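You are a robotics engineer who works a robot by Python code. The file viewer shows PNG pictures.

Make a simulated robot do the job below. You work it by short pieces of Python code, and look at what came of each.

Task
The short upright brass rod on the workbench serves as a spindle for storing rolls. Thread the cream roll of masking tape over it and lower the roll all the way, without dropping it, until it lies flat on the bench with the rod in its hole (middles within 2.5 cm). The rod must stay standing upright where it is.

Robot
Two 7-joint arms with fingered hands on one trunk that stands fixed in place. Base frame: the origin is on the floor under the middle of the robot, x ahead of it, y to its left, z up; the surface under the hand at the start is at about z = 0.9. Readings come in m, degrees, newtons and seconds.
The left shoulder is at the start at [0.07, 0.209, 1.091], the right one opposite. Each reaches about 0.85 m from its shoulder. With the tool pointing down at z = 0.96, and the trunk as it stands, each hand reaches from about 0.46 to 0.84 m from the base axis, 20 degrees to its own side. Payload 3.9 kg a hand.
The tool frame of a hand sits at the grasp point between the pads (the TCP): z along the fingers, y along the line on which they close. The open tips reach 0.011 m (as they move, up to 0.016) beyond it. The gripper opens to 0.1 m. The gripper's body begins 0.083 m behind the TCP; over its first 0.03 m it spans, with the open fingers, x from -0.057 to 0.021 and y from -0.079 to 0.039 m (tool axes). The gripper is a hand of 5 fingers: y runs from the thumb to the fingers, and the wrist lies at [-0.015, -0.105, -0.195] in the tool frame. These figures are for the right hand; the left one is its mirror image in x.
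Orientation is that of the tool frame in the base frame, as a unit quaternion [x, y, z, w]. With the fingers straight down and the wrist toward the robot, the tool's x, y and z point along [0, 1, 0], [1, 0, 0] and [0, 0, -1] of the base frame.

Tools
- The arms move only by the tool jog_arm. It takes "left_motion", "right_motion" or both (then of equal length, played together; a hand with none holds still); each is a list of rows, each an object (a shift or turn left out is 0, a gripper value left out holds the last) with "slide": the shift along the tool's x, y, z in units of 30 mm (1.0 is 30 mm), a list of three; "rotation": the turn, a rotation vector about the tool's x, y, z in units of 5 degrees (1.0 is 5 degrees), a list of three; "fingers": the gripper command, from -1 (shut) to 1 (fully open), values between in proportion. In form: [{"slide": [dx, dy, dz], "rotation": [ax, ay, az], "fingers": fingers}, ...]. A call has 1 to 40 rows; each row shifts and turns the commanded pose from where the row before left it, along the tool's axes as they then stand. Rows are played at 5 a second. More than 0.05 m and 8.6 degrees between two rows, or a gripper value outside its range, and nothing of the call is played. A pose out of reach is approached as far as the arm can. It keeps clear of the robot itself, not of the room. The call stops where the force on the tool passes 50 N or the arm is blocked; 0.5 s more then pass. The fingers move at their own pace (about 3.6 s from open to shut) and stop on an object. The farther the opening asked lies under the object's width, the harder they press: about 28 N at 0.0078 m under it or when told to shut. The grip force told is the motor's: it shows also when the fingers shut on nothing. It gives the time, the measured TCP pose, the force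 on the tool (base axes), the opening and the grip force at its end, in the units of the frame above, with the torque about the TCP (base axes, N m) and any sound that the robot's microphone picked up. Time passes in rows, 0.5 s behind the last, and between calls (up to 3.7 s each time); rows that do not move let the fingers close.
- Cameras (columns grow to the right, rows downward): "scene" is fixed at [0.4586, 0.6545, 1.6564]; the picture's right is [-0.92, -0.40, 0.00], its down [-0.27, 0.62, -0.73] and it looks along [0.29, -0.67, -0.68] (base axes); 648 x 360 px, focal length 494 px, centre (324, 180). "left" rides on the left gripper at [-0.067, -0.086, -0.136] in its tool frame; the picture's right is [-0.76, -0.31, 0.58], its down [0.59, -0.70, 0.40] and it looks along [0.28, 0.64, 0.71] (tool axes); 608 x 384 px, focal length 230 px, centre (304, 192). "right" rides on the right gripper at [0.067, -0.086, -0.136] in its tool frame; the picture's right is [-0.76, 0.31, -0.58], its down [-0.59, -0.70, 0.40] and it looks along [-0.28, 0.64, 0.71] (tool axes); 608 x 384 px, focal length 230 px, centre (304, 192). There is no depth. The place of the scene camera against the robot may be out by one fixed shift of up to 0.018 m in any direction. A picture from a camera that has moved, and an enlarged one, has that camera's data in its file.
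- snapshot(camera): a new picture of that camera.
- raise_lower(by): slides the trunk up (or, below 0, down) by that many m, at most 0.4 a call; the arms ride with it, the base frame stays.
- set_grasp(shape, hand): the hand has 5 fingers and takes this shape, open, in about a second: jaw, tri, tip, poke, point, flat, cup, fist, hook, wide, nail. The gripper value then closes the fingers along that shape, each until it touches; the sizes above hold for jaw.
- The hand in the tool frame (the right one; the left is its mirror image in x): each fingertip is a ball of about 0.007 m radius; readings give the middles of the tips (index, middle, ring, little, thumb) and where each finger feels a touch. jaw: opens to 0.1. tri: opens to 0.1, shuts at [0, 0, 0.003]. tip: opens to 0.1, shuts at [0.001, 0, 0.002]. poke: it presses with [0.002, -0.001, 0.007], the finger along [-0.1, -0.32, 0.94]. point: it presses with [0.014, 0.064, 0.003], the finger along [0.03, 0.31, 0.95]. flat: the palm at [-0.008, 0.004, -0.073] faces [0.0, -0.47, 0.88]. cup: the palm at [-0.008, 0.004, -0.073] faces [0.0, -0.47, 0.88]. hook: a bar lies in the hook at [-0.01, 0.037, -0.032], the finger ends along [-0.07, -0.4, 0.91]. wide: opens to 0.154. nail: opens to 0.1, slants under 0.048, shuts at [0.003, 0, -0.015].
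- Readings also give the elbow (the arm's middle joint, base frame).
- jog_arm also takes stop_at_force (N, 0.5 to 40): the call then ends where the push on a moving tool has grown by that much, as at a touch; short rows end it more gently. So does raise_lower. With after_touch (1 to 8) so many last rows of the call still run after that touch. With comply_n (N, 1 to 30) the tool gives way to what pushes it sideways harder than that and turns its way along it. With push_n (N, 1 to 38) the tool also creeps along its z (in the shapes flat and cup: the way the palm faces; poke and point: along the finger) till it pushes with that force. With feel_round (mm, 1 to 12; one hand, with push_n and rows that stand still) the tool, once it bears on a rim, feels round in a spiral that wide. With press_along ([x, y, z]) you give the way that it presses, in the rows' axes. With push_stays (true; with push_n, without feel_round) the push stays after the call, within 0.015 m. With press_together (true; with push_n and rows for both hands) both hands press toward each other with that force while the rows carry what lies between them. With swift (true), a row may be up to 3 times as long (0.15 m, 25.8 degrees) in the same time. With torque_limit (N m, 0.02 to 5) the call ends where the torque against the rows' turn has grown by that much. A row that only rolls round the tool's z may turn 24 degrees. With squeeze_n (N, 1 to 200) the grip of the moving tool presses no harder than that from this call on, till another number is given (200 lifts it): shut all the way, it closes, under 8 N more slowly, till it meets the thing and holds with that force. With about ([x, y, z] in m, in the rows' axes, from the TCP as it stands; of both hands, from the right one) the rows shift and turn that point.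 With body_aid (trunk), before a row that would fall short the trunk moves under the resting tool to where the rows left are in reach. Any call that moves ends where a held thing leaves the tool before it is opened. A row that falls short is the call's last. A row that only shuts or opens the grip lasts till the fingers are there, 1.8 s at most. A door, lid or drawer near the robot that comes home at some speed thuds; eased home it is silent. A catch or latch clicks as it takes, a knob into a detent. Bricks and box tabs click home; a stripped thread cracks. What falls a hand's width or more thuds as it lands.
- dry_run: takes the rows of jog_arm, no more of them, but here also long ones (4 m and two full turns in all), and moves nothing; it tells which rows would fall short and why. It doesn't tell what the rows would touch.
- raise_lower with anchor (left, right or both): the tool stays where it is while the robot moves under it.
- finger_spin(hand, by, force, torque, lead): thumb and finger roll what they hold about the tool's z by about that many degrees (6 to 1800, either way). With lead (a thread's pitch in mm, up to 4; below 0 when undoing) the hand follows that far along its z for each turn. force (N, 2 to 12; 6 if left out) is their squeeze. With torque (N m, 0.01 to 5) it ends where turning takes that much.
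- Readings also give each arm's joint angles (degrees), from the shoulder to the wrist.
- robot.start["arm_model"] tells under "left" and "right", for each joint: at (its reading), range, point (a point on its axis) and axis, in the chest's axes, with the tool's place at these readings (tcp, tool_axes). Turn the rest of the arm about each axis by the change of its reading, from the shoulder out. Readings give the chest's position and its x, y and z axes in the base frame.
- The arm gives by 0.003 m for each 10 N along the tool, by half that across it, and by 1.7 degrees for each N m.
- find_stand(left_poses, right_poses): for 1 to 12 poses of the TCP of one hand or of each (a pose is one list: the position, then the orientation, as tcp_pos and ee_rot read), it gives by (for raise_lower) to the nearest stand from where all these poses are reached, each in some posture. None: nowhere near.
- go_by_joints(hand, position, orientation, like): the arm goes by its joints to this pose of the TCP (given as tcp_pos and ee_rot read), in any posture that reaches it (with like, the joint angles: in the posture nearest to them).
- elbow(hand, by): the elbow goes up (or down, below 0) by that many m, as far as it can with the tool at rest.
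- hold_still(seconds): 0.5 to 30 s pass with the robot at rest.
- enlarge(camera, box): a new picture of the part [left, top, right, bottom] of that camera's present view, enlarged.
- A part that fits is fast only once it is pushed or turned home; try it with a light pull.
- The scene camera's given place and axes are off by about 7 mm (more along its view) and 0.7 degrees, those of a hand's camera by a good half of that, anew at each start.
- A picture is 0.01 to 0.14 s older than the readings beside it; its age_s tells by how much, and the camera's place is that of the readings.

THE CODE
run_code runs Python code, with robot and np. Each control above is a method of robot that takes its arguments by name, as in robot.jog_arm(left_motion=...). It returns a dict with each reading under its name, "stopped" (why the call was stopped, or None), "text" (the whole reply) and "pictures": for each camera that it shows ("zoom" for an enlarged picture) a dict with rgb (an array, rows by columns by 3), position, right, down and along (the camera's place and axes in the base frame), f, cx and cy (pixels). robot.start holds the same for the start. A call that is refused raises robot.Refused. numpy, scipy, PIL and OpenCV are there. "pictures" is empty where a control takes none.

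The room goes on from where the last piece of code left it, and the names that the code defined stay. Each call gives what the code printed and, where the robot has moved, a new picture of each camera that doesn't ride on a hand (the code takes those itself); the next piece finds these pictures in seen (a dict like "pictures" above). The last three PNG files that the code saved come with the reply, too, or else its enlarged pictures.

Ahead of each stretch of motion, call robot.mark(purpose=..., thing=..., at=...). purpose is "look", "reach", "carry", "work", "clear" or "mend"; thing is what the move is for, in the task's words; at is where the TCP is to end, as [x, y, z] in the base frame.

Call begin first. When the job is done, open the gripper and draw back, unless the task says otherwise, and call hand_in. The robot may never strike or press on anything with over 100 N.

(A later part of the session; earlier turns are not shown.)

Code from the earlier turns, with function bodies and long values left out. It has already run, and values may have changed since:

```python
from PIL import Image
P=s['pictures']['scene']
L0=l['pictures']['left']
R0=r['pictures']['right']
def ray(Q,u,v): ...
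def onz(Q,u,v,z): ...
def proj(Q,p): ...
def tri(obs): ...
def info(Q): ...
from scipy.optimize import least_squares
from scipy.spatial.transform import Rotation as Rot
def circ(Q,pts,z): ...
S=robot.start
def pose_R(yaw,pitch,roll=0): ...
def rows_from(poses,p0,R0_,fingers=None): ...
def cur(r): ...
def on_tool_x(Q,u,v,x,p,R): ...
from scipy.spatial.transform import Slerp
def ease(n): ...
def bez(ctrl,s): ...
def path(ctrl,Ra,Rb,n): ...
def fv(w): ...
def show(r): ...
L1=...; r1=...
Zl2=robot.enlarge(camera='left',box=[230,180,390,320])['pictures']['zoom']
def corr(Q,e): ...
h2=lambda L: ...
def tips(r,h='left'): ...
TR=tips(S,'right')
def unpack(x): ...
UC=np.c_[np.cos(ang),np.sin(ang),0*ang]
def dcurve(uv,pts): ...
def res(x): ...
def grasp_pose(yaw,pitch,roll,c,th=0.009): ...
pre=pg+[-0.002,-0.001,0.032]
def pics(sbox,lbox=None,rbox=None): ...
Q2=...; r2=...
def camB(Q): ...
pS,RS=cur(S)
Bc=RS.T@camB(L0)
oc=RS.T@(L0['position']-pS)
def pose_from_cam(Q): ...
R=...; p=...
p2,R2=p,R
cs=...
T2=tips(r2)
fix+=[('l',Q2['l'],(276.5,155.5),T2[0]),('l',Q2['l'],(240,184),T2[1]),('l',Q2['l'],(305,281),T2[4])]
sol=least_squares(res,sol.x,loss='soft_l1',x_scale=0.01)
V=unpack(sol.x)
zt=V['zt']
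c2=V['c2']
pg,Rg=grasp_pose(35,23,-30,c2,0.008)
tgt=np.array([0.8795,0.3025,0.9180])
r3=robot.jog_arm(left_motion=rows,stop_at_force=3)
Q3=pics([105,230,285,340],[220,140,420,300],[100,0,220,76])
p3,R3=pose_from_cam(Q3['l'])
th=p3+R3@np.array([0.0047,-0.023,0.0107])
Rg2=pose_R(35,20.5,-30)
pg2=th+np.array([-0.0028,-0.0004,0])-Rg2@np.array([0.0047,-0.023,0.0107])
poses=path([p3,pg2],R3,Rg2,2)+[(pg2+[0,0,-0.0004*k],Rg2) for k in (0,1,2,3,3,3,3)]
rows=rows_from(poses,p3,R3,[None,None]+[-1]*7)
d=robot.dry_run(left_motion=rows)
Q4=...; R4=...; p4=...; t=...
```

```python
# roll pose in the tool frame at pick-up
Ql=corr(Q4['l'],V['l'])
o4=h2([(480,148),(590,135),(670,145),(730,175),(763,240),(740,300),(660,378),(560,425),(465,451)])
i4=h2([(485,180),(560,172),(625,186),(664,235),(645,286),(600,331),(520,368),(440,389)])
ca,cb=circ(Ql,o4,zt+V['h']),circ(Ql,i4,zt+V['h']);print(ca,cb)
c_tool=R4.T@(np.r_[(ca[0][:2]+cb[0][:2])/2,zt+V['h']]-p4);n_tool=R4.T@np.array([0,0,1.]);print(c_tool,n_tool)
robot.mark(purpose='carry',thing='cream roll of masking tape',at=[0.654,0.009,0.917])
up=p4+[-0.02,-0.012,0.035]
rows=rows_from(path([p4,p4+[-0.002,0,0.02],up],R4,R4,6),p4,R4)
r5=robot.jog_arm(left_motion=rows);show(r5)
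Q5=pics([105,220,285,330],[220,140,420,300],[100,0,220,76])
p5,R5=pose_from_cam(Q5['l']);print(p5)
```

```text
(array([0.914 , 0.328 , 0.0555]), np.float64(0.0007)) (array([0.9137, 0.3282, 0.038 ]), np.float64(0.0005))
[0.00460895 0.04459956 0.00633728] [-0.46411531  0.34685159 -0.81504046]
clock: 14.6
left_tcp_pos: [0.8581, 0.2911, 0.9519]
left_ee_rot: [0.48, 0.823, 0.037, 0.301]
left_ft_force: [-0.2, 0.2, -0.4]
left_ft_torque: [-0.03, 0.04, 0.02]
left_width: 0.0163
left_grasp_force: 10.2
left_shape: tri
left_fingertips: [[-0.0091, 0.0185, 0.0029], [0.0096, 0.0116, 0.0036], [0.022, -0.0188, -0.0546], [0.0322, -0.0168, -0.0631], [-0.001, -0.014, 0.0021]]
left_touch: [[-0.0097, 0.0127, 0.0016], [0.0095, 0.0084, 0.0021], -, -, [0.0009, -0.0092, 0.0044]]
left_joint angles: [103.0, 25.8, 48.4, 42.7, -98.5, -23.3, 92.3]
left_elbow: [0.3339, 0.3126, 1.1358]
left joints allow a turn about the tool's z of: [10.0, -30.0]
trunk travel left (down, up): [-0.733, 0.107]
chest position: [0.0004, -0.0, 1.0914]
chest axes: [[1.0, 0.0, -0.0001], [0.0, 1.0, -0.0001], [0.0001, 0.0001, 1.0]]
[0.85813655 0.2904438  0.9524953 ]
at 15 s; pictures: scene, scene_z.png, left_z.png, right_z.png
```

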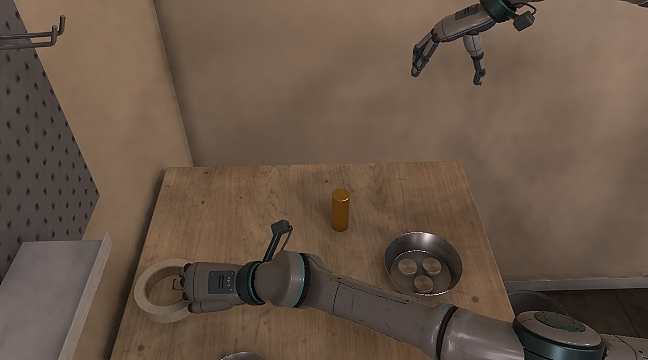

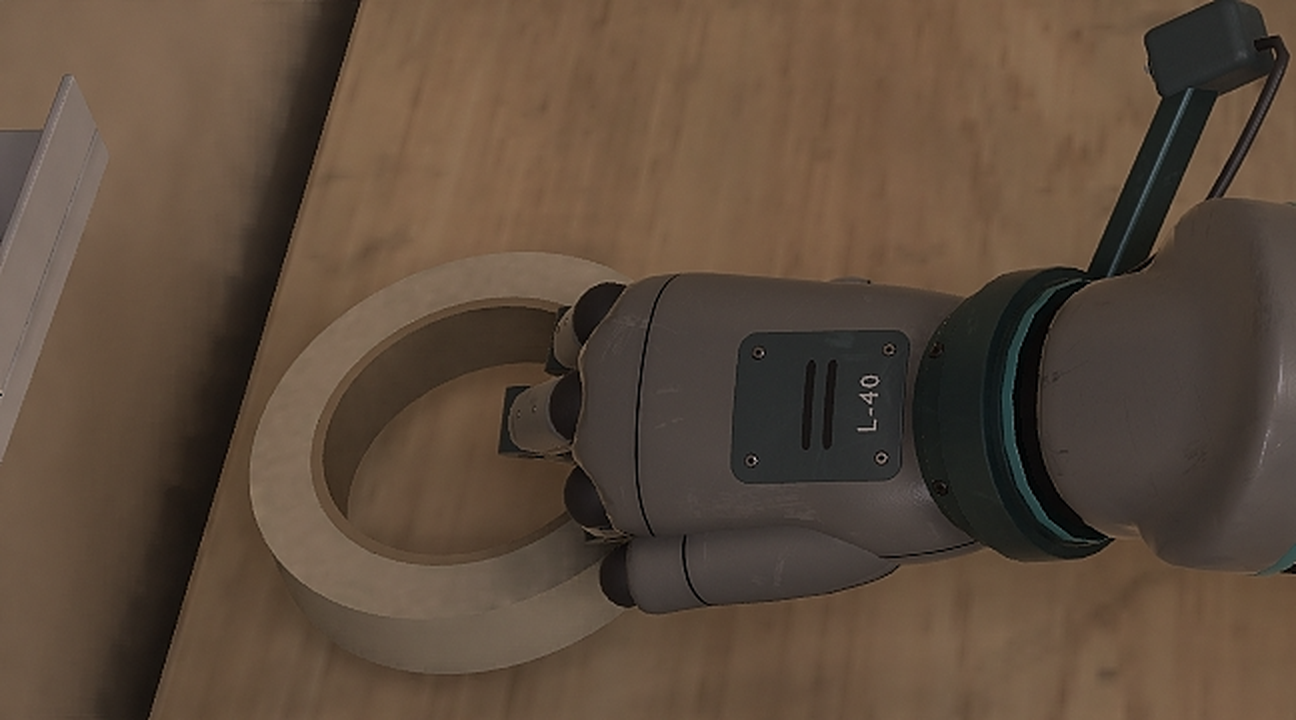

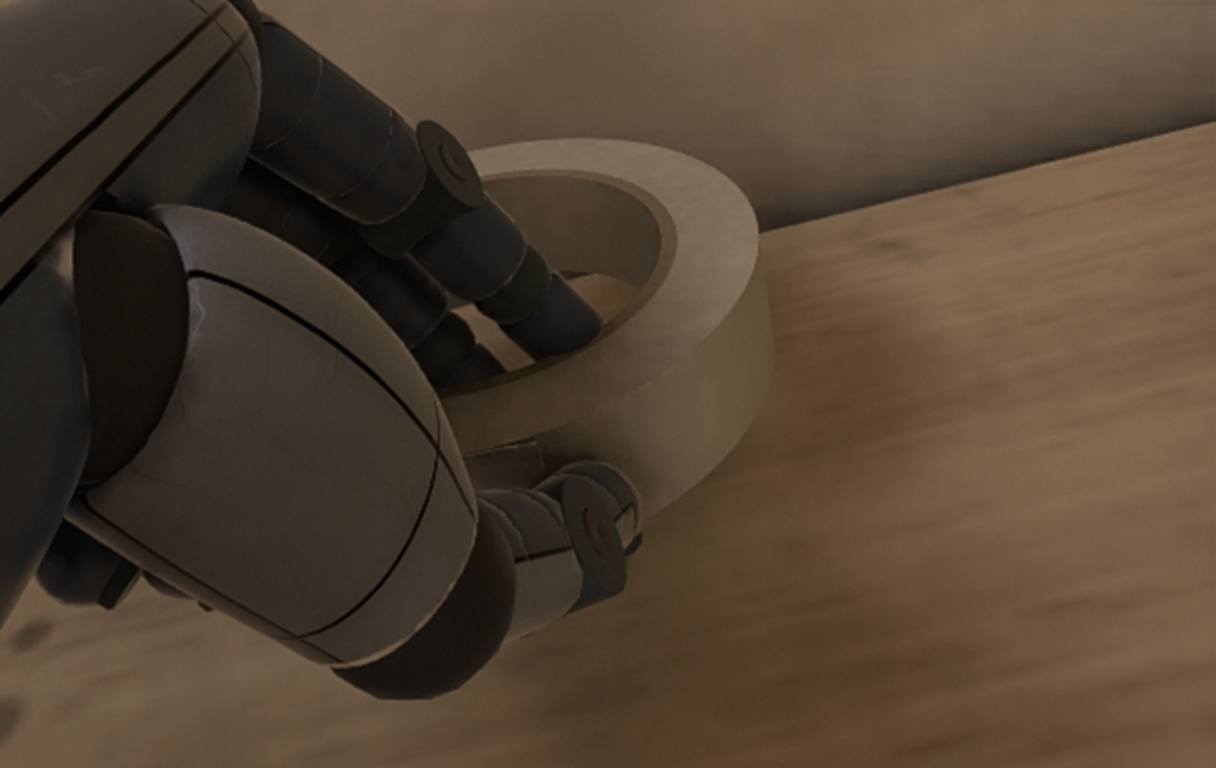

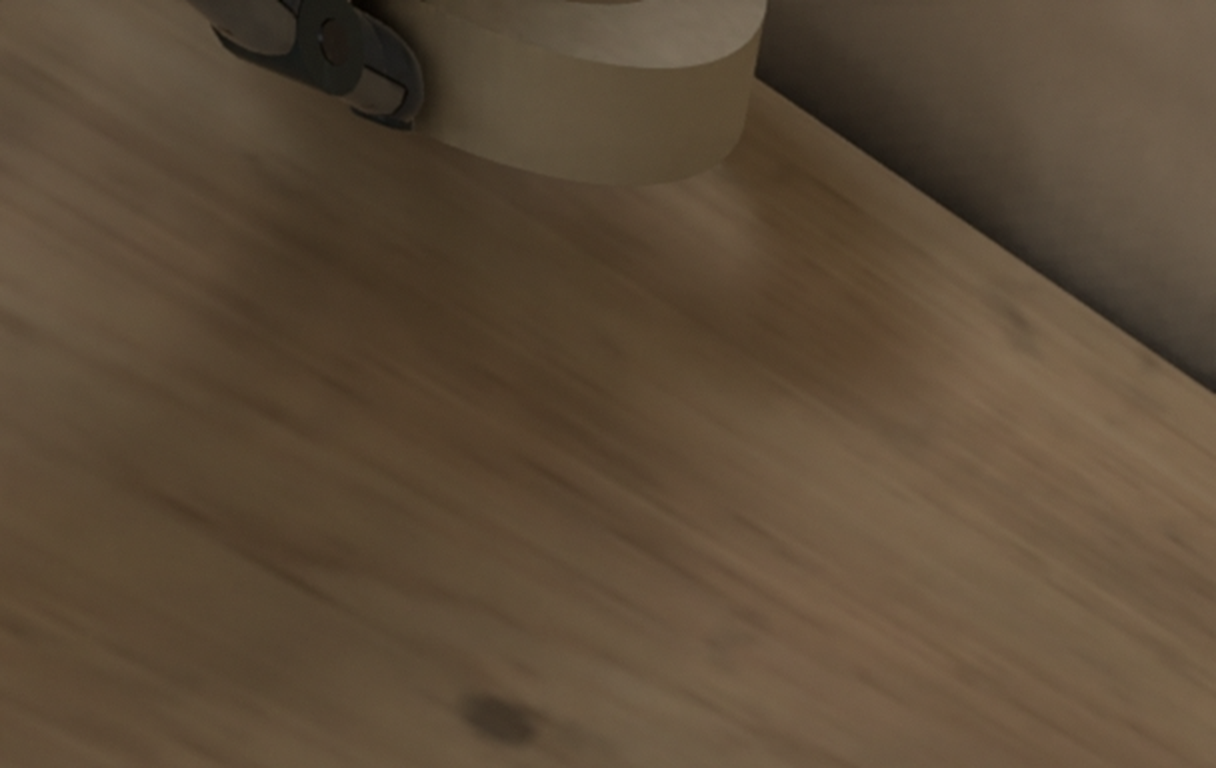

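```python
Qs=corr(Q5['s'],V['s'])
def on_tool_z(Q,u,v,z,p,R):
    o,d=ray(Q,u,v);o=R.T@(o-p);d=R.T@d;return o+d*(z-o[2])/d[2]
print('middle pip front',on_tool_z(Qs,250,210,-0.040,p5,R5).round(4),'index',on_tool_z(Qs,275,170,-0.038,p5,R5).round(4),'knuckle',on_tool_z(Qs,274,203,-0.08,p5,R5).round(4))
balls=np.array([[-0.008,0.018,0.0035,0.0085],[0.0097,0.012,0.004,0.0085],[-0.008,0.026,-0.038,0.013],[0.0097,0.036,-0.040,0.013],[0.0097,0.023,-0.013,0.009],[0.009,0.031,-0.078,0.011],[-0.01,0.028,-0.077,0.011],[0.028,0.028,-0.077,0.011],[0.028,0.018,-0.033,0.013]])
bh=((balls[:,:3]-c_tool)@R5.T)[:,:2];print(bh.round(4))
best=max(((min(V['ri']-V['rr']-np.hypot(a,b),(np.linalg.norm(bh-[a,b],axis=1)-balls[:,3]-V['rr']).min()),a,b) for a in np.arange(-0.02,0.02,0.0005) for b in np.arange(-0.02,0.02,0.0005)))
print(best)
Zp=robot.enlarge(camera='scene',box=[300,180,500,305])['pictures']['zoom']
import cv2
im=np.array(Image.fromarray(Zp['rgb']).resize((1296,720),Image.LANCZOS));Zpc=corr(Zp,V['s'])
def draw(im,Q,pts,col):
    for u,v in proj(Q,pts): cv2.circle(im,(int(round(2*u)),int(round(2*v))),1,col,-1)
for z in (zt,zt+V['hr']): draw(im,Zpc,np.r_[V['rod'],z]+V['rr']*UC[::12],(0,255,0))
Pc=corr(P,V['s']);R0c=corr(R0,V['r'])
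for z in (0.93,0.94,0.95):
    print(z,circ(Pc,h2([(769,515),(790,478),(840,463),(900,487),(925,540),(900,580),(850,593),(795,568)]),z),circ(R0c,h2([(0,243),(90,258),(160,300),(180,350),(150,410),(80,452),(0,470)]),z))
Image.fromarray(im).save('a.png')
```

```text
middle pip front [ 0.0098  0.0466 -0.04  ] index [-0.0103  0.0362 -0.038 ] knuckle [ 0.011   0.0409 -0.08  ]
[[-0.0174 -0.0239]
 [-0.0281 -0.0129]
 [-0.0333 -0.0101]
 [-0.0331  0.0101]
 [-0.0287 -0.0031]
 [-0.0569  0.0156]
 [-0.0518 -0.0017]
 [-0.0655  0.0292]
 [-0.0497  0.0137]]
(np.float64(0.011448093809160807), np.float64(0.008500000000000025), np.float64(0.00300000000000002))
0.93 (array([0.5182, 0.0794, 0.0714]), np.float64(0.0022)) (array([0.5182, 0.0937, 0.0716]), np.float64(0.0005))
0.94 (array([0.5176, 0.0873, 0.0704]), np.float64(0.0022)) (array([0.5171, 0.0881, 0.0697]), np.float64(0.0005))
0.95 (array([0.5169, 0.0952, 0.0694]), np.float64(0.0021)) (array([0.5159, 0.0826, 0.0678]), np.float64(0.0005))
at 15 s; pictures: a.png
```

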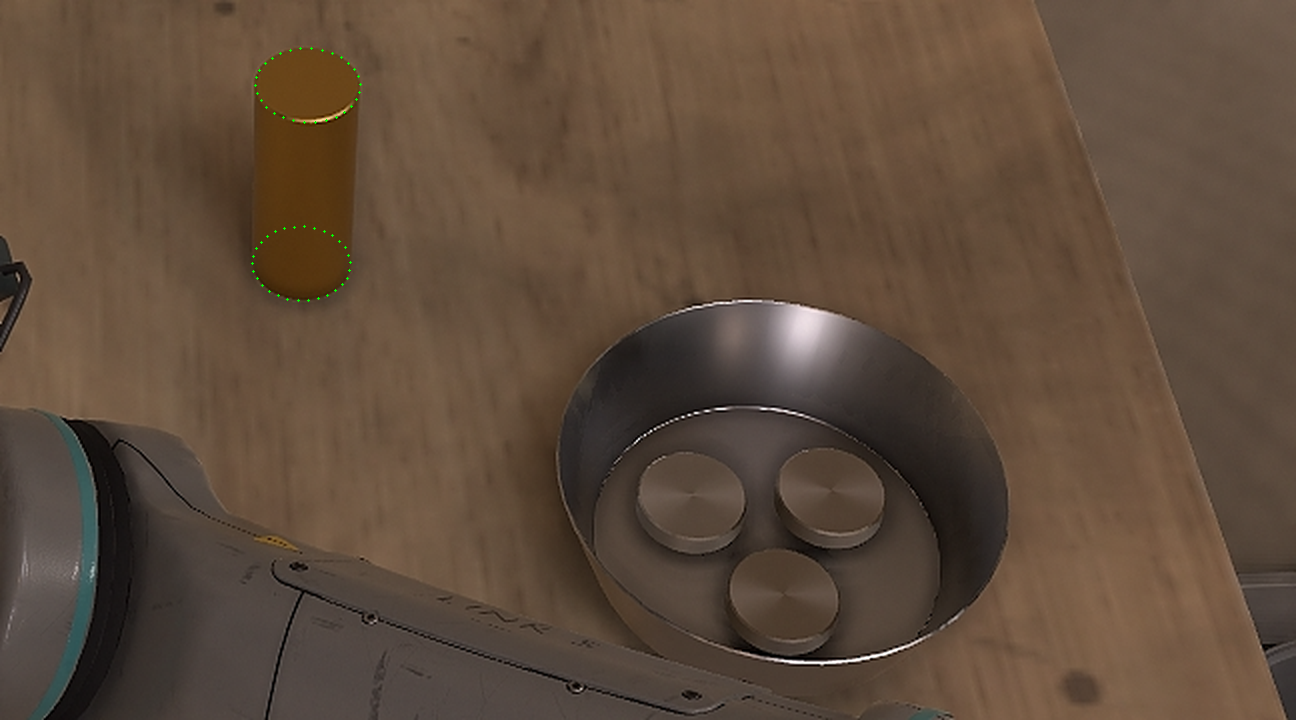

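```python
Rz=Rot.from_euler('z',-7,degrees=True).as_matrix();Rp=Rz@R5
off=Rz@np.array([0.0085,0.003,0])
pp=np.r_[V['rod'],zt+V['h']]-off-Rp@c_tool
above=pp+[0,0,0.108]
print(pp,above,'cam',above+Rp@oc,'wrist',above+Rp@np.array([0.015,-0.105,-0.195]),'right thumb',TR[4])
for n,q in dict(ltip=[0.032,-0.017,-0.05],lmcp=[0.056,0.02,-0.075],heel=[0.052,-0.04,-0.105],thm=[0,-0.045,-0.05]).items():
    w=pp+Rp@np.array(q);print(n,w.round(3),(np.linalg.norm(w[:2]-[0.517,0.088])-0.07).round(3))
poses=path([p5,p5+[-0.04,-0.04,0.07],above+[0.07,0.09,0.02],above],R5,Rp,16)
for p,R in poses:
    c=p+R@c_tool;print((np.linalg.norm(c[:2]-V['rod'])).round(3),(c[2]-V['h']-zt-V['hr']).round(3),end=' | ')
rows=rows_from(poses,p5,R5)
d=robot.dry_run(left_motion=rows+rows_from([(pp,Rp)],above,Rp));print(d['text'])
if 'every row is in reach' in d['text']:
    robot.mark(purpose='carry',thing='cream roll of masking tape',at=pp.round(4).tolist())
    r6=robot.jog_arm(left_motion=rows);show(r6)
    Q6=pics([285,135,465,245],[220,140,420,300],[110,60,250,170])
    p6,R6=pose_from_cam(Q6['l']);print(p6,Rot.from_matrix(R6@Rp.T).as_rotvec(degrees=True).round(2))
```

```text
[0.65189436 0.01074666 0.91733275] [0.65189436 0.01074666 1.02533275] cam [ 0.52915471 -0.04495412  1.13723745] wrist [0.46369072 0.03426767 1.14066338] right thumb [ 0.51848267 -0.17398023  1.16541143]
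ltip [0.605 0.045 0.937] 0.028
lmcp [0.617 0.089 0.96 ] 0.03
heel [0.553 0.068 0.965] -0.029
thm [0.59  0.006 0.942] 0.04
0.341 -0.051 | 0.333 -0.044 | 0.32 -0.033 | 0.301 -0.02 | 0.276 -0.008 | 0.246 0.003 | 0.213 0.012 | 0.177 0.018 | 0.142 0.023 | 0.107 0.025 | 0.075 0.026 | 0.047 0.025 | 0.025 0.023 | 0.009 0.021 | 0.007 0.019 | 0.009 0.019 | every row is in reach
left fingertips at the last pose, as now bent (base frame): [[0.669, 0.01, 0.925], [0.66, 0.023, 0.914], [0.601, 0.038, 0.944], [0.597, 0.049, 0.948], [0.64, 0.003, 0.911]]
clock: 18.1
left_tcp_pos: [0.65, 0.0113, 1.0242]
left_ee_rot: [0.528, 0.793, 0.018, 0.302]
left_ft_force: [0.0, -0.4, -2.2]
left_ft_torque: [-0.02, 0.04, 0.01]
left_width: 0.0163
left_grasp_force: 10.9
left_shape: tri
left_fingertips: [[-0.009, 0.0164, 0.0029], [0.0096, 0.0116, 0.0036], [0.022, -0.0188, -0.0546], [0.0322, -0.0168, -0.0631], [0.0004, -0.0143, 0.0018]]
left_touch: [[-0.0104, 0.0134, 0.0019], [0.0099, 0.0076, 0.0021], -, -, [0.002, -0.0091, 0.0033]]
left_joint angles: [130.6, 23.4, 53.1, 104.5, -110.0, -67.3, 150.9]
left_elbow: [0.2891, 0.2993, 1.2579]
left joints allow a turn about the tool's z of: [180.0, -80.0]
trunk travel left (down, up): [-0.733, 0.107]
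chest position: [0.0005, -0.0003, 1.0914]
chest axes: [[1.0, 0.0, -0.0002], [0.0, 1.0, 0.0001], [0.0002, -0.0001, 1.0]]
[0.6506935  0.01122765 1.02284011] [-0.07  0.14 -0.02]
at 18 s; pictures: scene, scene_z.png, left_z.png, right_z.png
```

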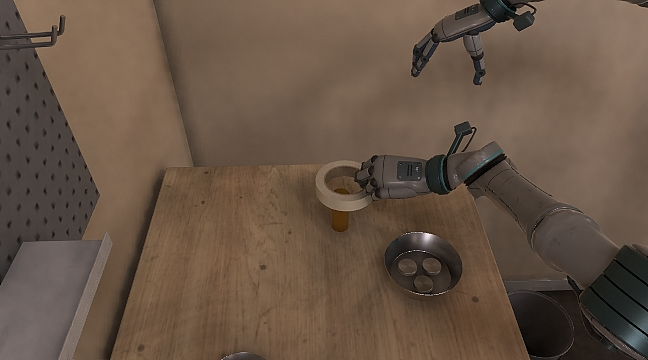

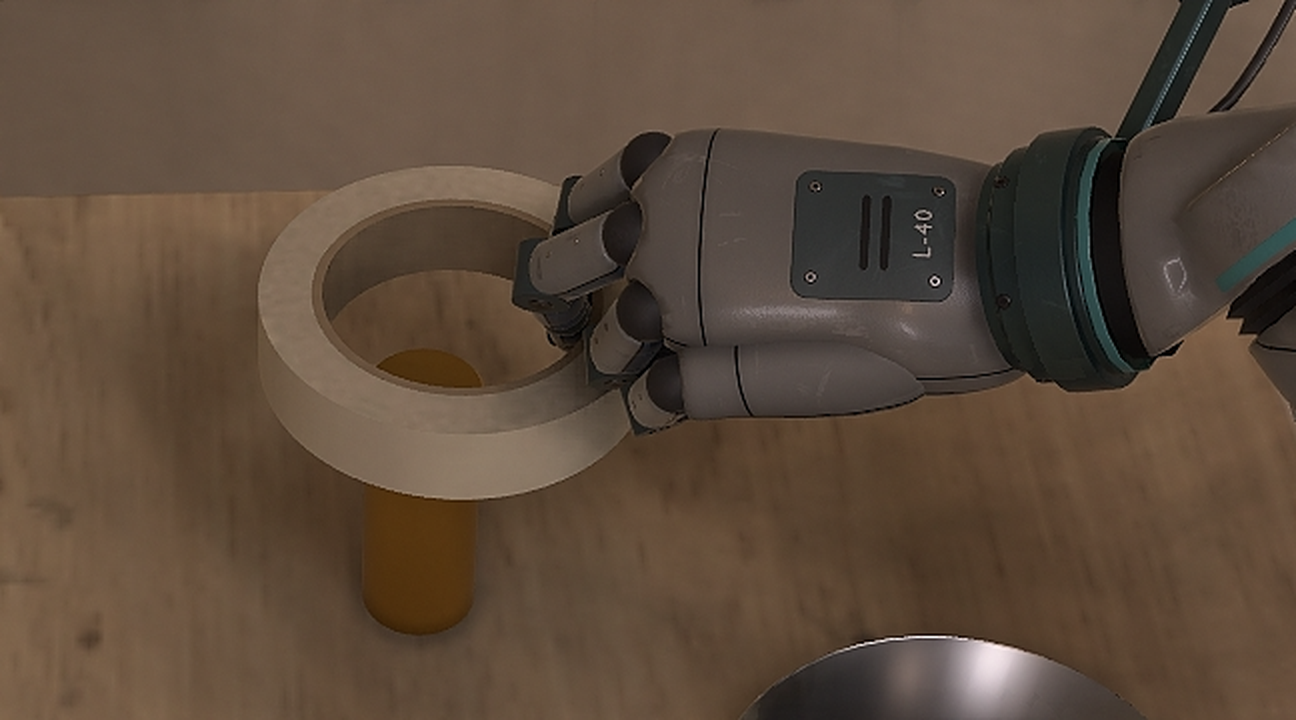

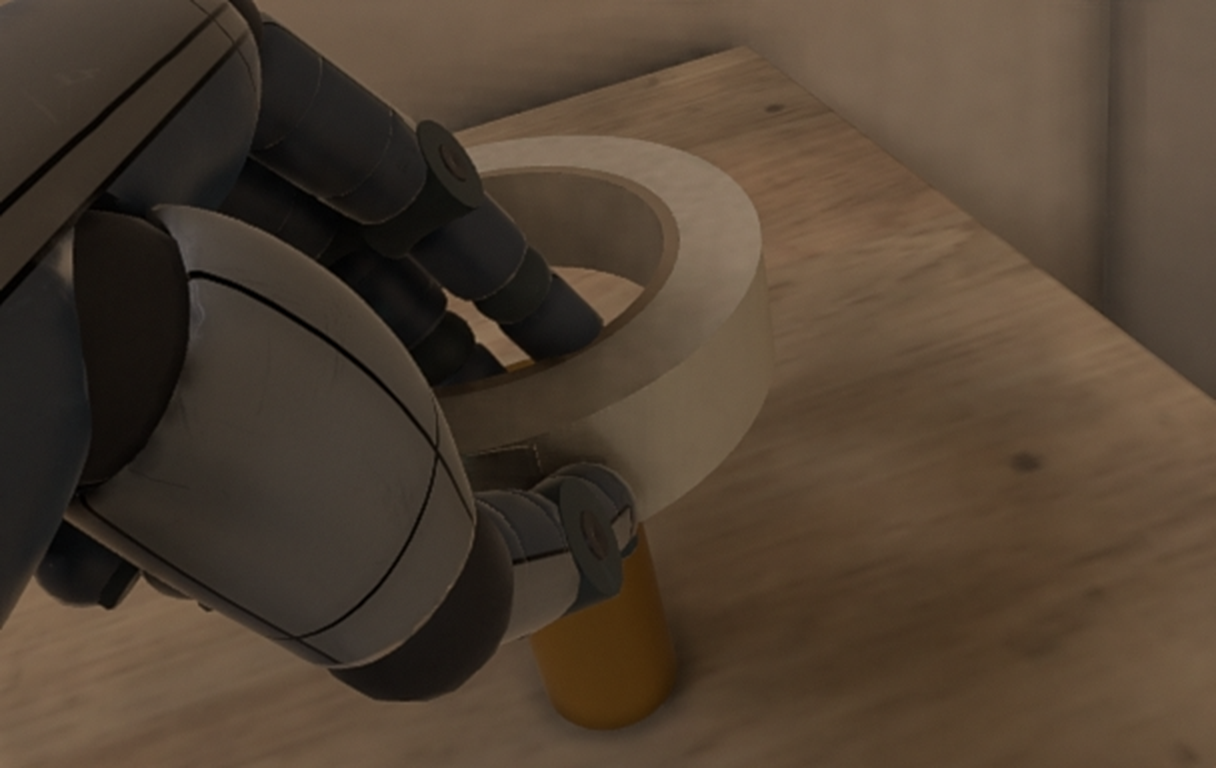

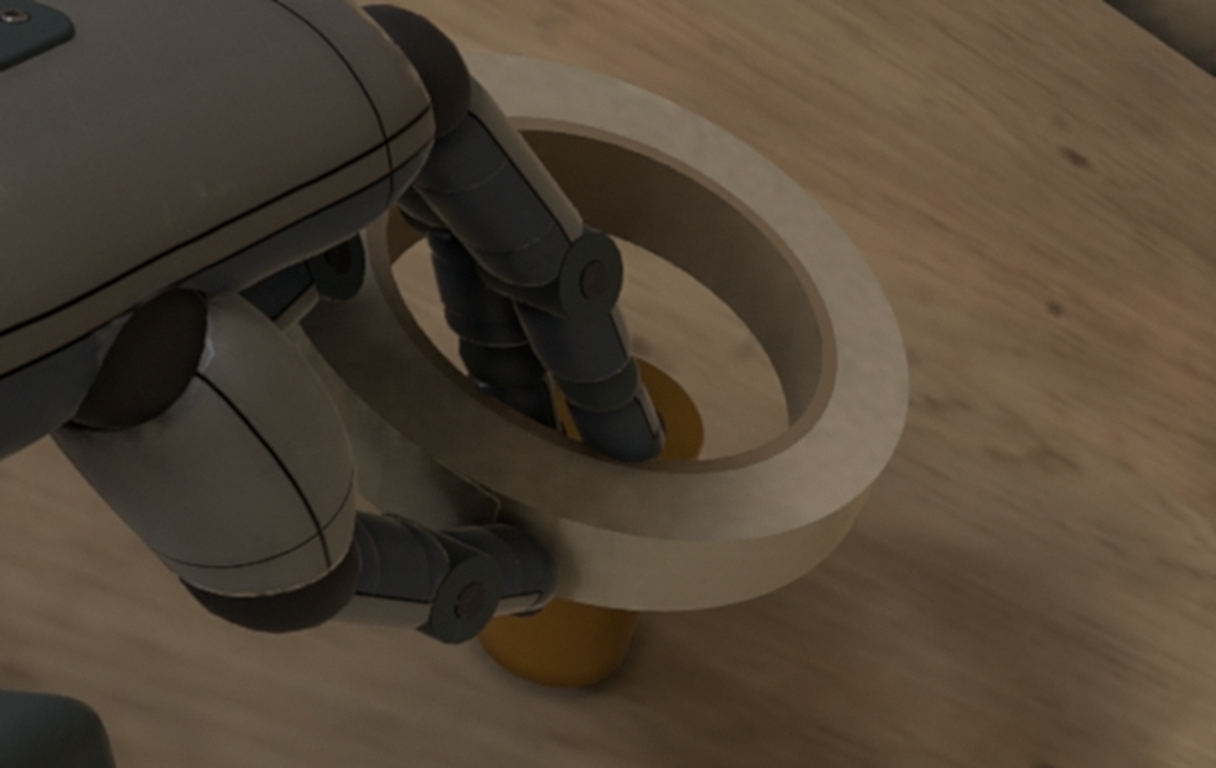

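```python
Qs,Ql,Qr=[corr(Q6[c],V[c]) for c in 'slr']
obs=[(Qs,h2([(258,293),(300,213),(380,174),(455,166),(540,182),(290,371),(360,418),(455,434),(550,417)]),'ro'),
     (Qs,h2([(322,295),(360,232),(455,206),(540,226),(355,355),(455,388),(540,368)]),'ri'),
     (Qr,h2([(490,55),(600,73),(720,128),(830,225),(908,380),(870,487),(790,532),(690,541),(560,517)]),'ro'),
     (Qr,h2([(530,130),(640,155),(750,224),(822,360),(790,428),(700,460),(460,370),(390,250)]),'ri')]
def rf(x):
    Rt=Rot.from_rotvec([x[3],x[4],0]).as_matrix()
    return np.concatenate([dcurve(proj(Q,x[:3]+V[k]*UC@Rt.T),pts) for Q,pts,k in obs])
cp=p6+R6@c_tool
s6=least_squares(rf,np.r_[cp,0,0],x_scale=0.01)
print('pred',cp.round(4),'fit',s6.x[:3].round(4),np.degrees(s6.x[3:]).round(1),np.abs(s6.fun).max())
print('rod by left',circ(Ql,h2([(546,685),(565,715),(605,729),(650,714),(674,685),(677,660)]),zt))
print('rod by right',circ(Qr,h2([(480,636),(510,672),(565,688),(610,675),(632,645)]),zt))
print('rod by scene',circ(Qs,h2([(363,595),(380,623),(418,635),(458,622),(474,595)]),zt),V['rod'])
print('offset now',V['rod']-s6.x[:2],'wanted',off)
print('middle pip front',on_tool_z(Qs,513/2,275/2,-0.040,p6,R6).round(4),onz(Qs,513/2,275/2,(p6+R6@[0.0098,0.0466,-0.04])[2]))
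```

```text
pred [0.6896 0.0329 1.031 ] fit [0.6906 0.0349 1.0325] [1.6 0.3] 2.3136315769996623
rod by left (array([0.6998, 0.0326, 0.0171]), np.float64(0.0003))
rod by right (array([0.6999, 0.0341, 0.0177]), np.float64(0.0004))
rod by scene (array([0.6996, 0.0339, 0.0172]), np.float64(0.0002)) [0.69956714 0.03439004]
offset now [ 0.00900259 -0.00046802] wanted [0.00880225 0.00194175 0.        ]
middle pip front [ 0.013   0.0488 -0.04  ] [0.66759436 0.05622479 1.06710936]
at 18 s; pictures: none, as the robot has not moved
```

```python
p6m=(p6+np.array(r6['left_tcp_pos']))/2
tgt=np.array([p6m[0]+0.0012,p6m[1]-0.001,0.9160])
robot.mark(purpose='carry',thing='cream roll of masking tape',at=tgt.round(4).tolist())
D=p6m[2]-tgt[2]
steps=np.r_[0.003,[0.0049]*19,0.004,0.003,0.002,0.0015,0.001];steps*=D/steps.sum()
poses=[]
for s_ in np.cumsum(steps):
    k=min(1,s_/0.015);poses.append((np.r_[p6m[:2]*(1-k)+tgt[:2]*k,p6m[2]-s_],R6))
rows=rows_from(poses,p6m,R6)
r7=robot.jog_arm(left_motion=rows,stop_at_force=3.5);show(r7)
Q7=pics([285,170,465,280],[220,110,420,290],[100,90,240,200])
p7,R7=pose_from_cam(Q7['l']);print(p7,Rot.from_matrix(R7@Rp.T).as_rotvec(degrees=True).round(2))
```

```text
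clock: 23.4
left_tcp_pos: [0.6514, 0.0109, 0.9173]
left_ee_rot: [0.529, 0.793, 0.018, 0.303]
left_ft_force: [1.1, 0.2, 0.4]
left_ft_torque: [-0.07, 0.02, 0.04]
left_width: 0.0155
left_grasp_force: 10.2
left_shape: tri
left_fingertips: [[-0.0078, 0.017, 0.0035], [0.0096, 0.0116, 0.0036], [0.022, -0.0188, -0.0546], [0.0322, -0.0168, -0.0631], [0.0004, -0.0143, 0.0018]]
left_touch: [[-0.0102, 0.0126, 0.0028], [0.0098, 0.008, 0.002], -, -, [0.002, -0.0091, 0.0032]]
left_joint angles: [118.9, 20.1, 48.5, 103.7, -124.9, -68.8, 164.6]
left_elbow: [0.3219, 0.2898, 1.2094]
left joints allow a turn about the tool's z of: [40.0, -20.0]
trunk travel left (down, up): [-0.733, 0.107]
chest position: [0.0002, -0.0001, 1.0914]
chest axes: [[1.0, 0.0, 0.0001], [0.0, 1.0, -0.0001], [-0.0001, 0.0001, 1.0]]
[0.65125681 0.01258231 0.91763564] [-0.02  0.06  0.06]
at 23 s; pictures: scene, scene_z.png, left_z.png, right_z.png
```

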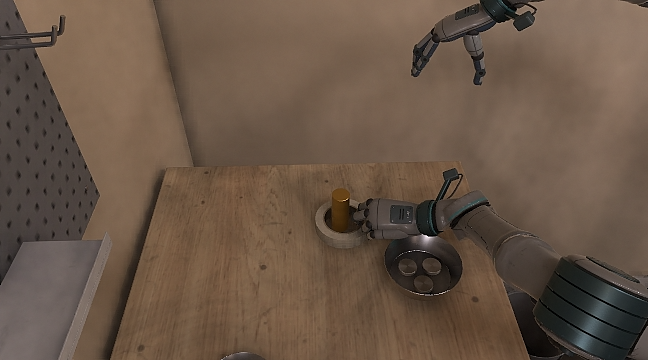

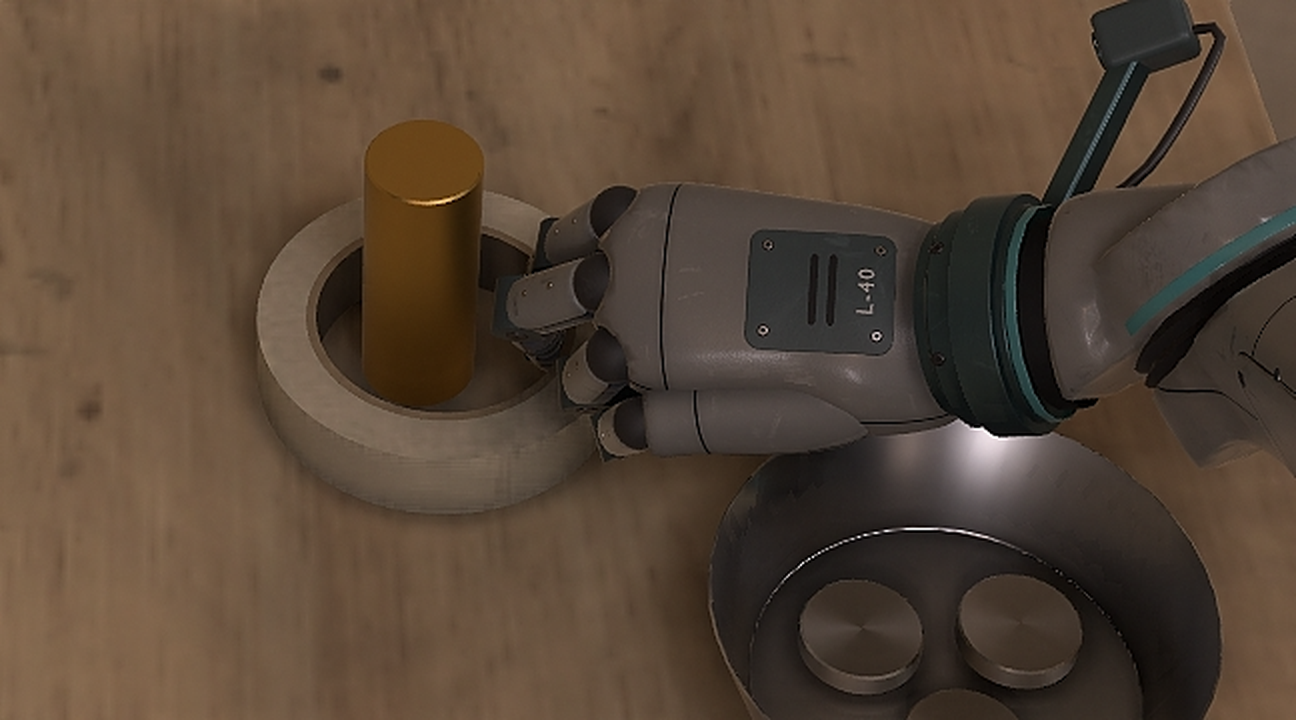

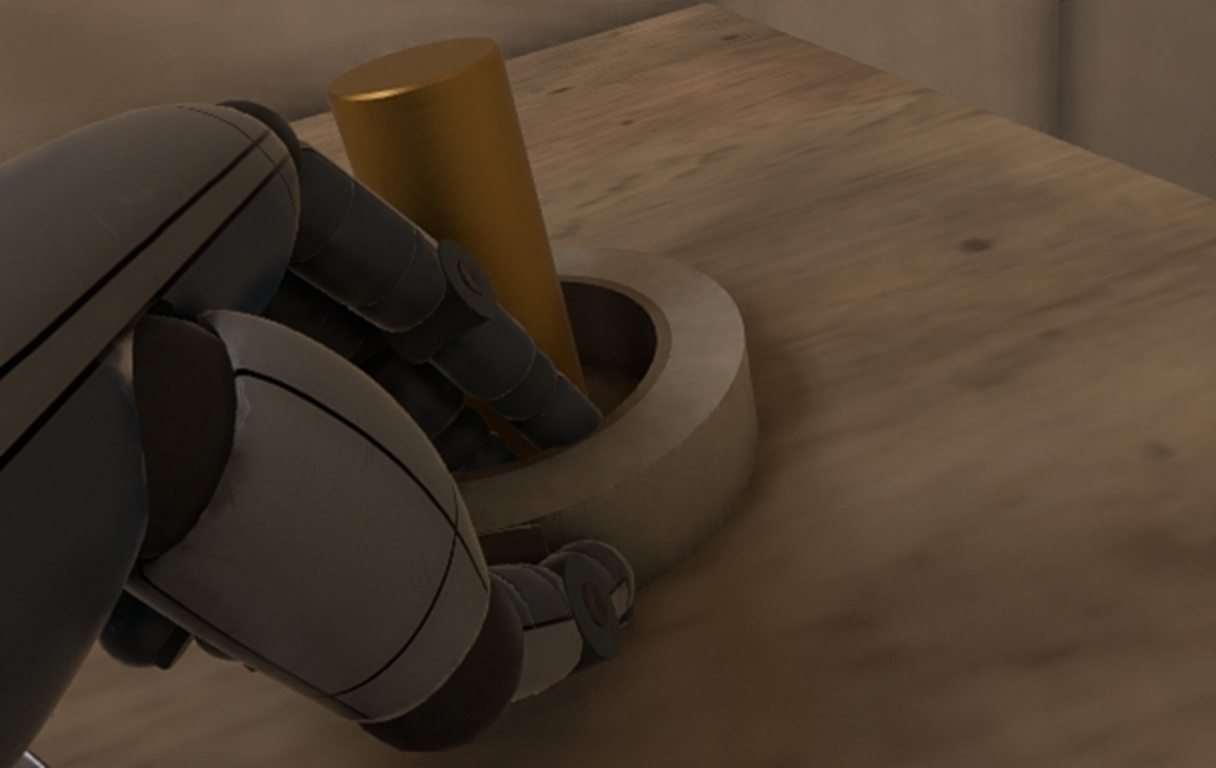

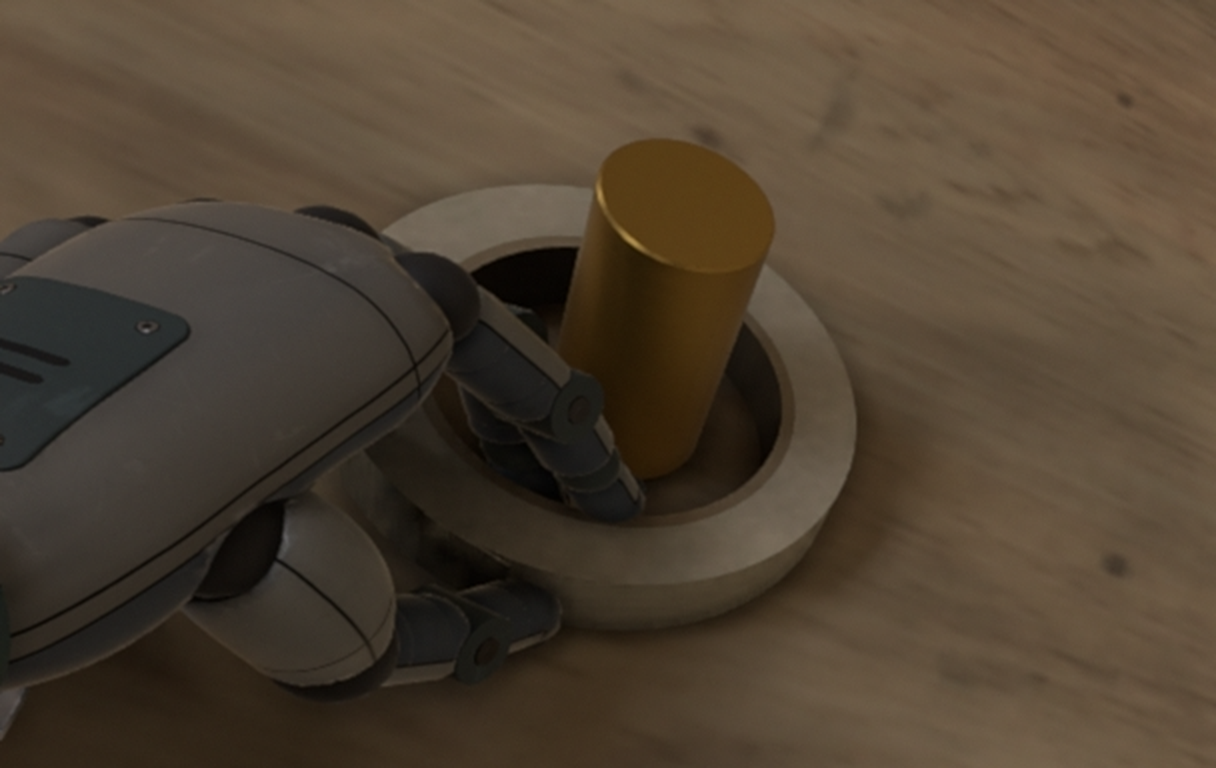

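```python
p7m=(p7+np.array(r7['left_tcp_pos']))/2
end=np.array([0.585,0.045,1.06]);Re=Rot.from_euler('z',-14,degrees=True).as_matrix()@R7
robot.mark(purpose='clear',thing='cream roll of masking tape',at=end.tolist())
poses=[(p7m,R7),(p7m,R7)]+[(p7m+[0,0,z],R7) for z in (0.002,0.006,0.013,0.023,0.036)]
a=poses[-1][0];sl=Slerp([0,1],Rot.from_matrix([R7,Re]))
for s_ in (0.13,0.28,0.45,0.62,0.77,0.89,0.97,1.0):
    poses.append((bez([a,a+[0,0,0.06],end],s_),sl(s_**2).as_matrix()))
rows=rows_from(poses,p7m,R7,[fv(0.026)]*len(poses))
d=robot.dry_run(left_motion=rows);print(d['text'])
if 'every row is in reach' in d['text']:
    r8=robot.jog_arm(left_motion=rows);show(r8)
    Q8=pics([285,175,411,260],[150,150,450,350],[110,90,250,200])
```

```text
every row is in reach
left fingertips at the last pose, as now bent (base frame): [[0.603, 0.039, 1.066], [0.598, 0.053, 1.056], [0.544, 0.083, 1.087], [0.543, 0.094, 1.09], [0.573, 0.04, 1.053]]
clock: 27.5
left_tcp_pos: [0.5848, 0.0435, 1.0593]
left_ee_rot: [0.622, 0.721, -0.019, 0.304]
left_ft_force: [0.2, -0.3, 1.3]
left_ft_torque: [0.06, -0.02, 0.01]
left_width: 0.0252
left_grasp_force: 0.0
left_shape: tri
left_fingertips: [[-0.0079, 0.0193, 0.0035], [0.0087, 0.021, 0.0038], [0.023, -0.0167, -0.0417], [0.033, -0.0155, -0.0487], [-0.0003, -0.0212, 0.0025]]
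left_joint angles: [141.2, 42.6, 50.9, 121.2, -113.9, -54.0, 133.7]
left_elbow: [0.2244, 0.3871, 1.2554]
left joints allow a turn about the tool's z of: [160.0, -120.0]
trunk travel left (down, up): [-0.733, 0.107]
chest position: [0.0003, -0.0001, 1.091]
chest axes: [[1.0, 0.0, 0.0], [0.0, 1.0, -0.0001], [0.0, 0.0001, 1.0]]
at 27 s; pictures: scene, scene_z.png, left_z.png, right_z.png
```

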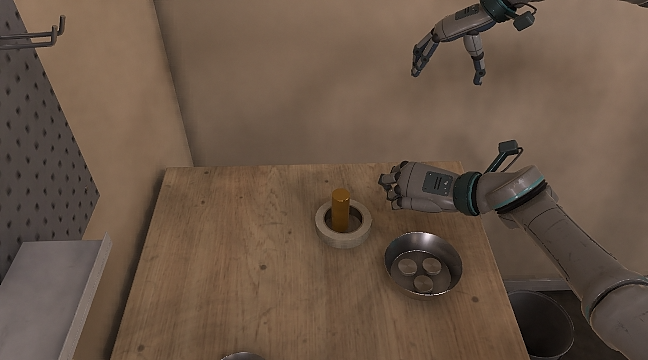

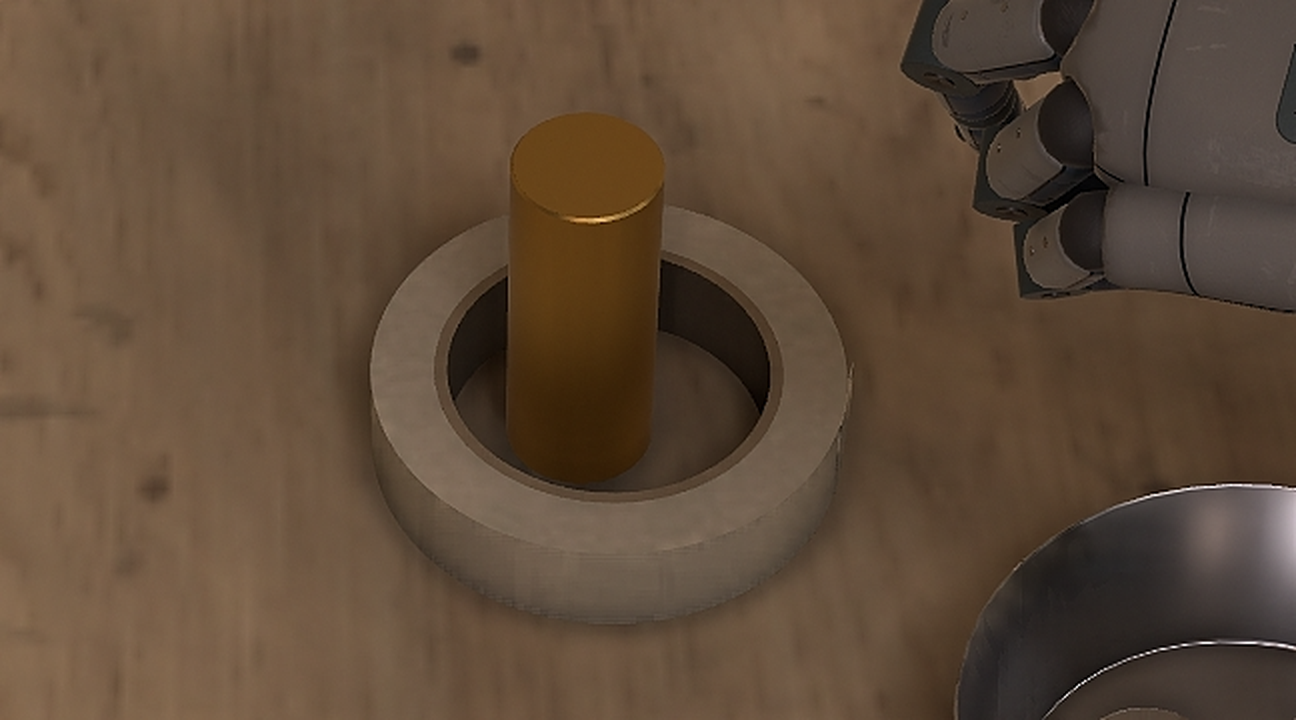

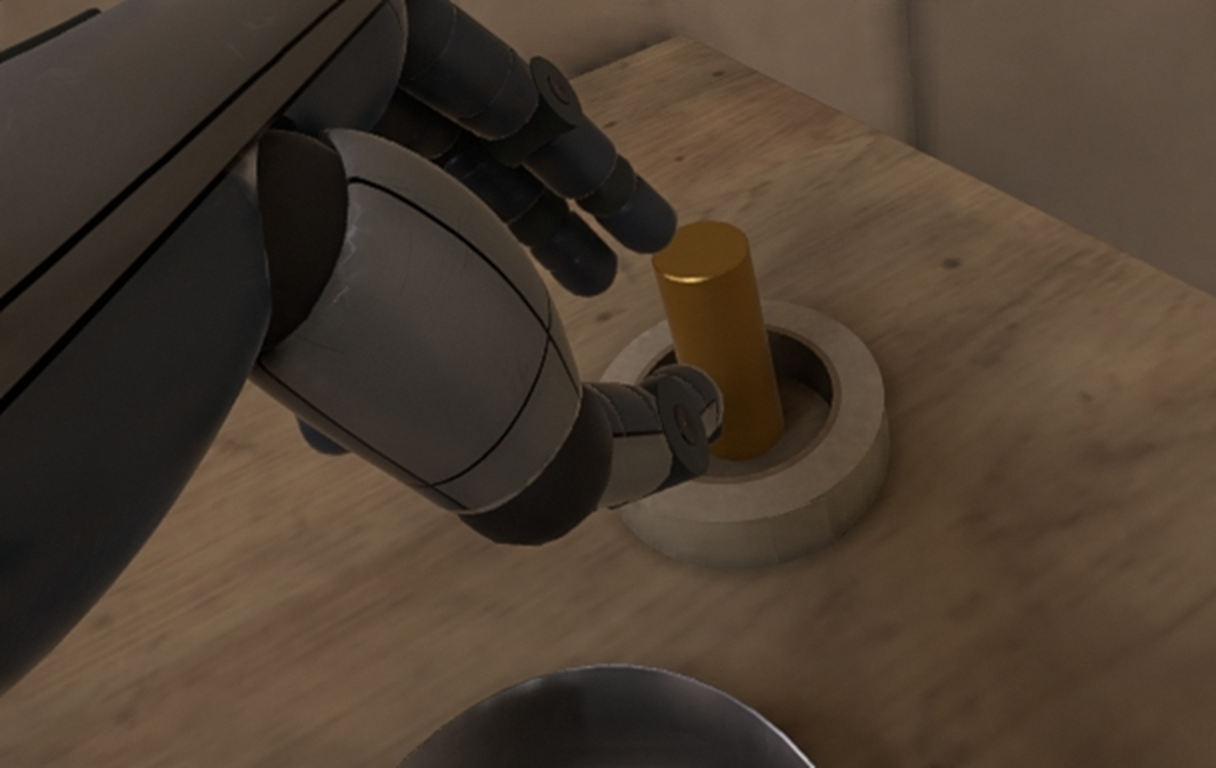

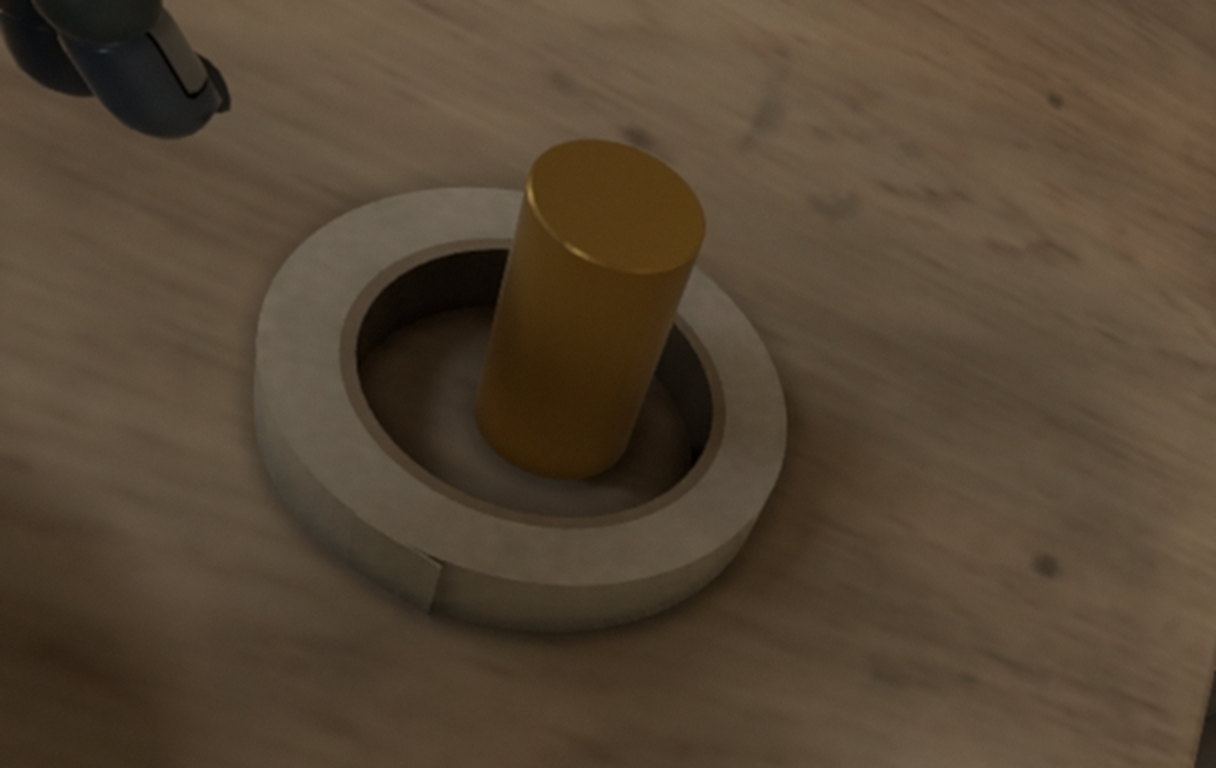

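```python
p8,R8=cur(r8);end=p8+[-0.025,0.045,0.03]
robot.mark(purpose='clear',thing='cream roll of masking tape',at=end.round(4).tolist())
rows=rows_from(path([p8,end],R8,R8,9),p8,R8,1.0)
d=robot.dry_run(left_motion=rows);print(d['text'].split('\n')[0])
if 'every row is in reach' in d['text']:
    r9=robot.jog_arm(left_motion=rows);print(r9['stopped'],r9['left_tcp_pos'],r9['left_width'])
Qs,Qr=corr(Q8['s'],V['s']),corr(Q8['r'],V['r'])
a=circ(Qs,h2([(370,372),(405,280),(500,217),(680,208),(790,265),(848,380),(790,495),(615,552),(440,497)]),zt+V['h'])
b=circ(Qr,h2([(257,335),(300,243),(400,195),(500,189),(705,277),(787,430),(735,535),(580,585),(420,552)]),zt+V['h'])
t=circ(Qs,h2([(511,166),(535,127),(588,113),(642,128),(665,168),(640,208),(588,223),(535,207)]),zt+V['hr'])
bb=circ(Qs,h2([(507,432),(527,468),(580,484),(630,470),(652,432)]),zt)
print('roll',a,b,'rod top',t,'foot',bb,'start',V['rod'],'offset',np.linalg.norm((a[0][:2]+b[0][:2])/2-bb[0][:2]))
Q9=pics([285,175,485,305])
```

```text
every row is in reach
None [0.5604, 0.0882, 1.0909] 0.0983
roll (array([0.6925, 0.0343, 0.0558]), np.float64(0.0004)) (array([0.6918, 0.0346, 0.0562]), np.float64(0.0004)) rod top (array([0.6996, 0.0344, 0.0174]), np.float64(0.0003)) foot (array([0.6994, 0.0343, 0.0174]), np.float64(0.0002)) start [0.69956714 0.03439004] offset 0.007251551558114973
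at 30 s; pictures: scene, scene_z.png
```

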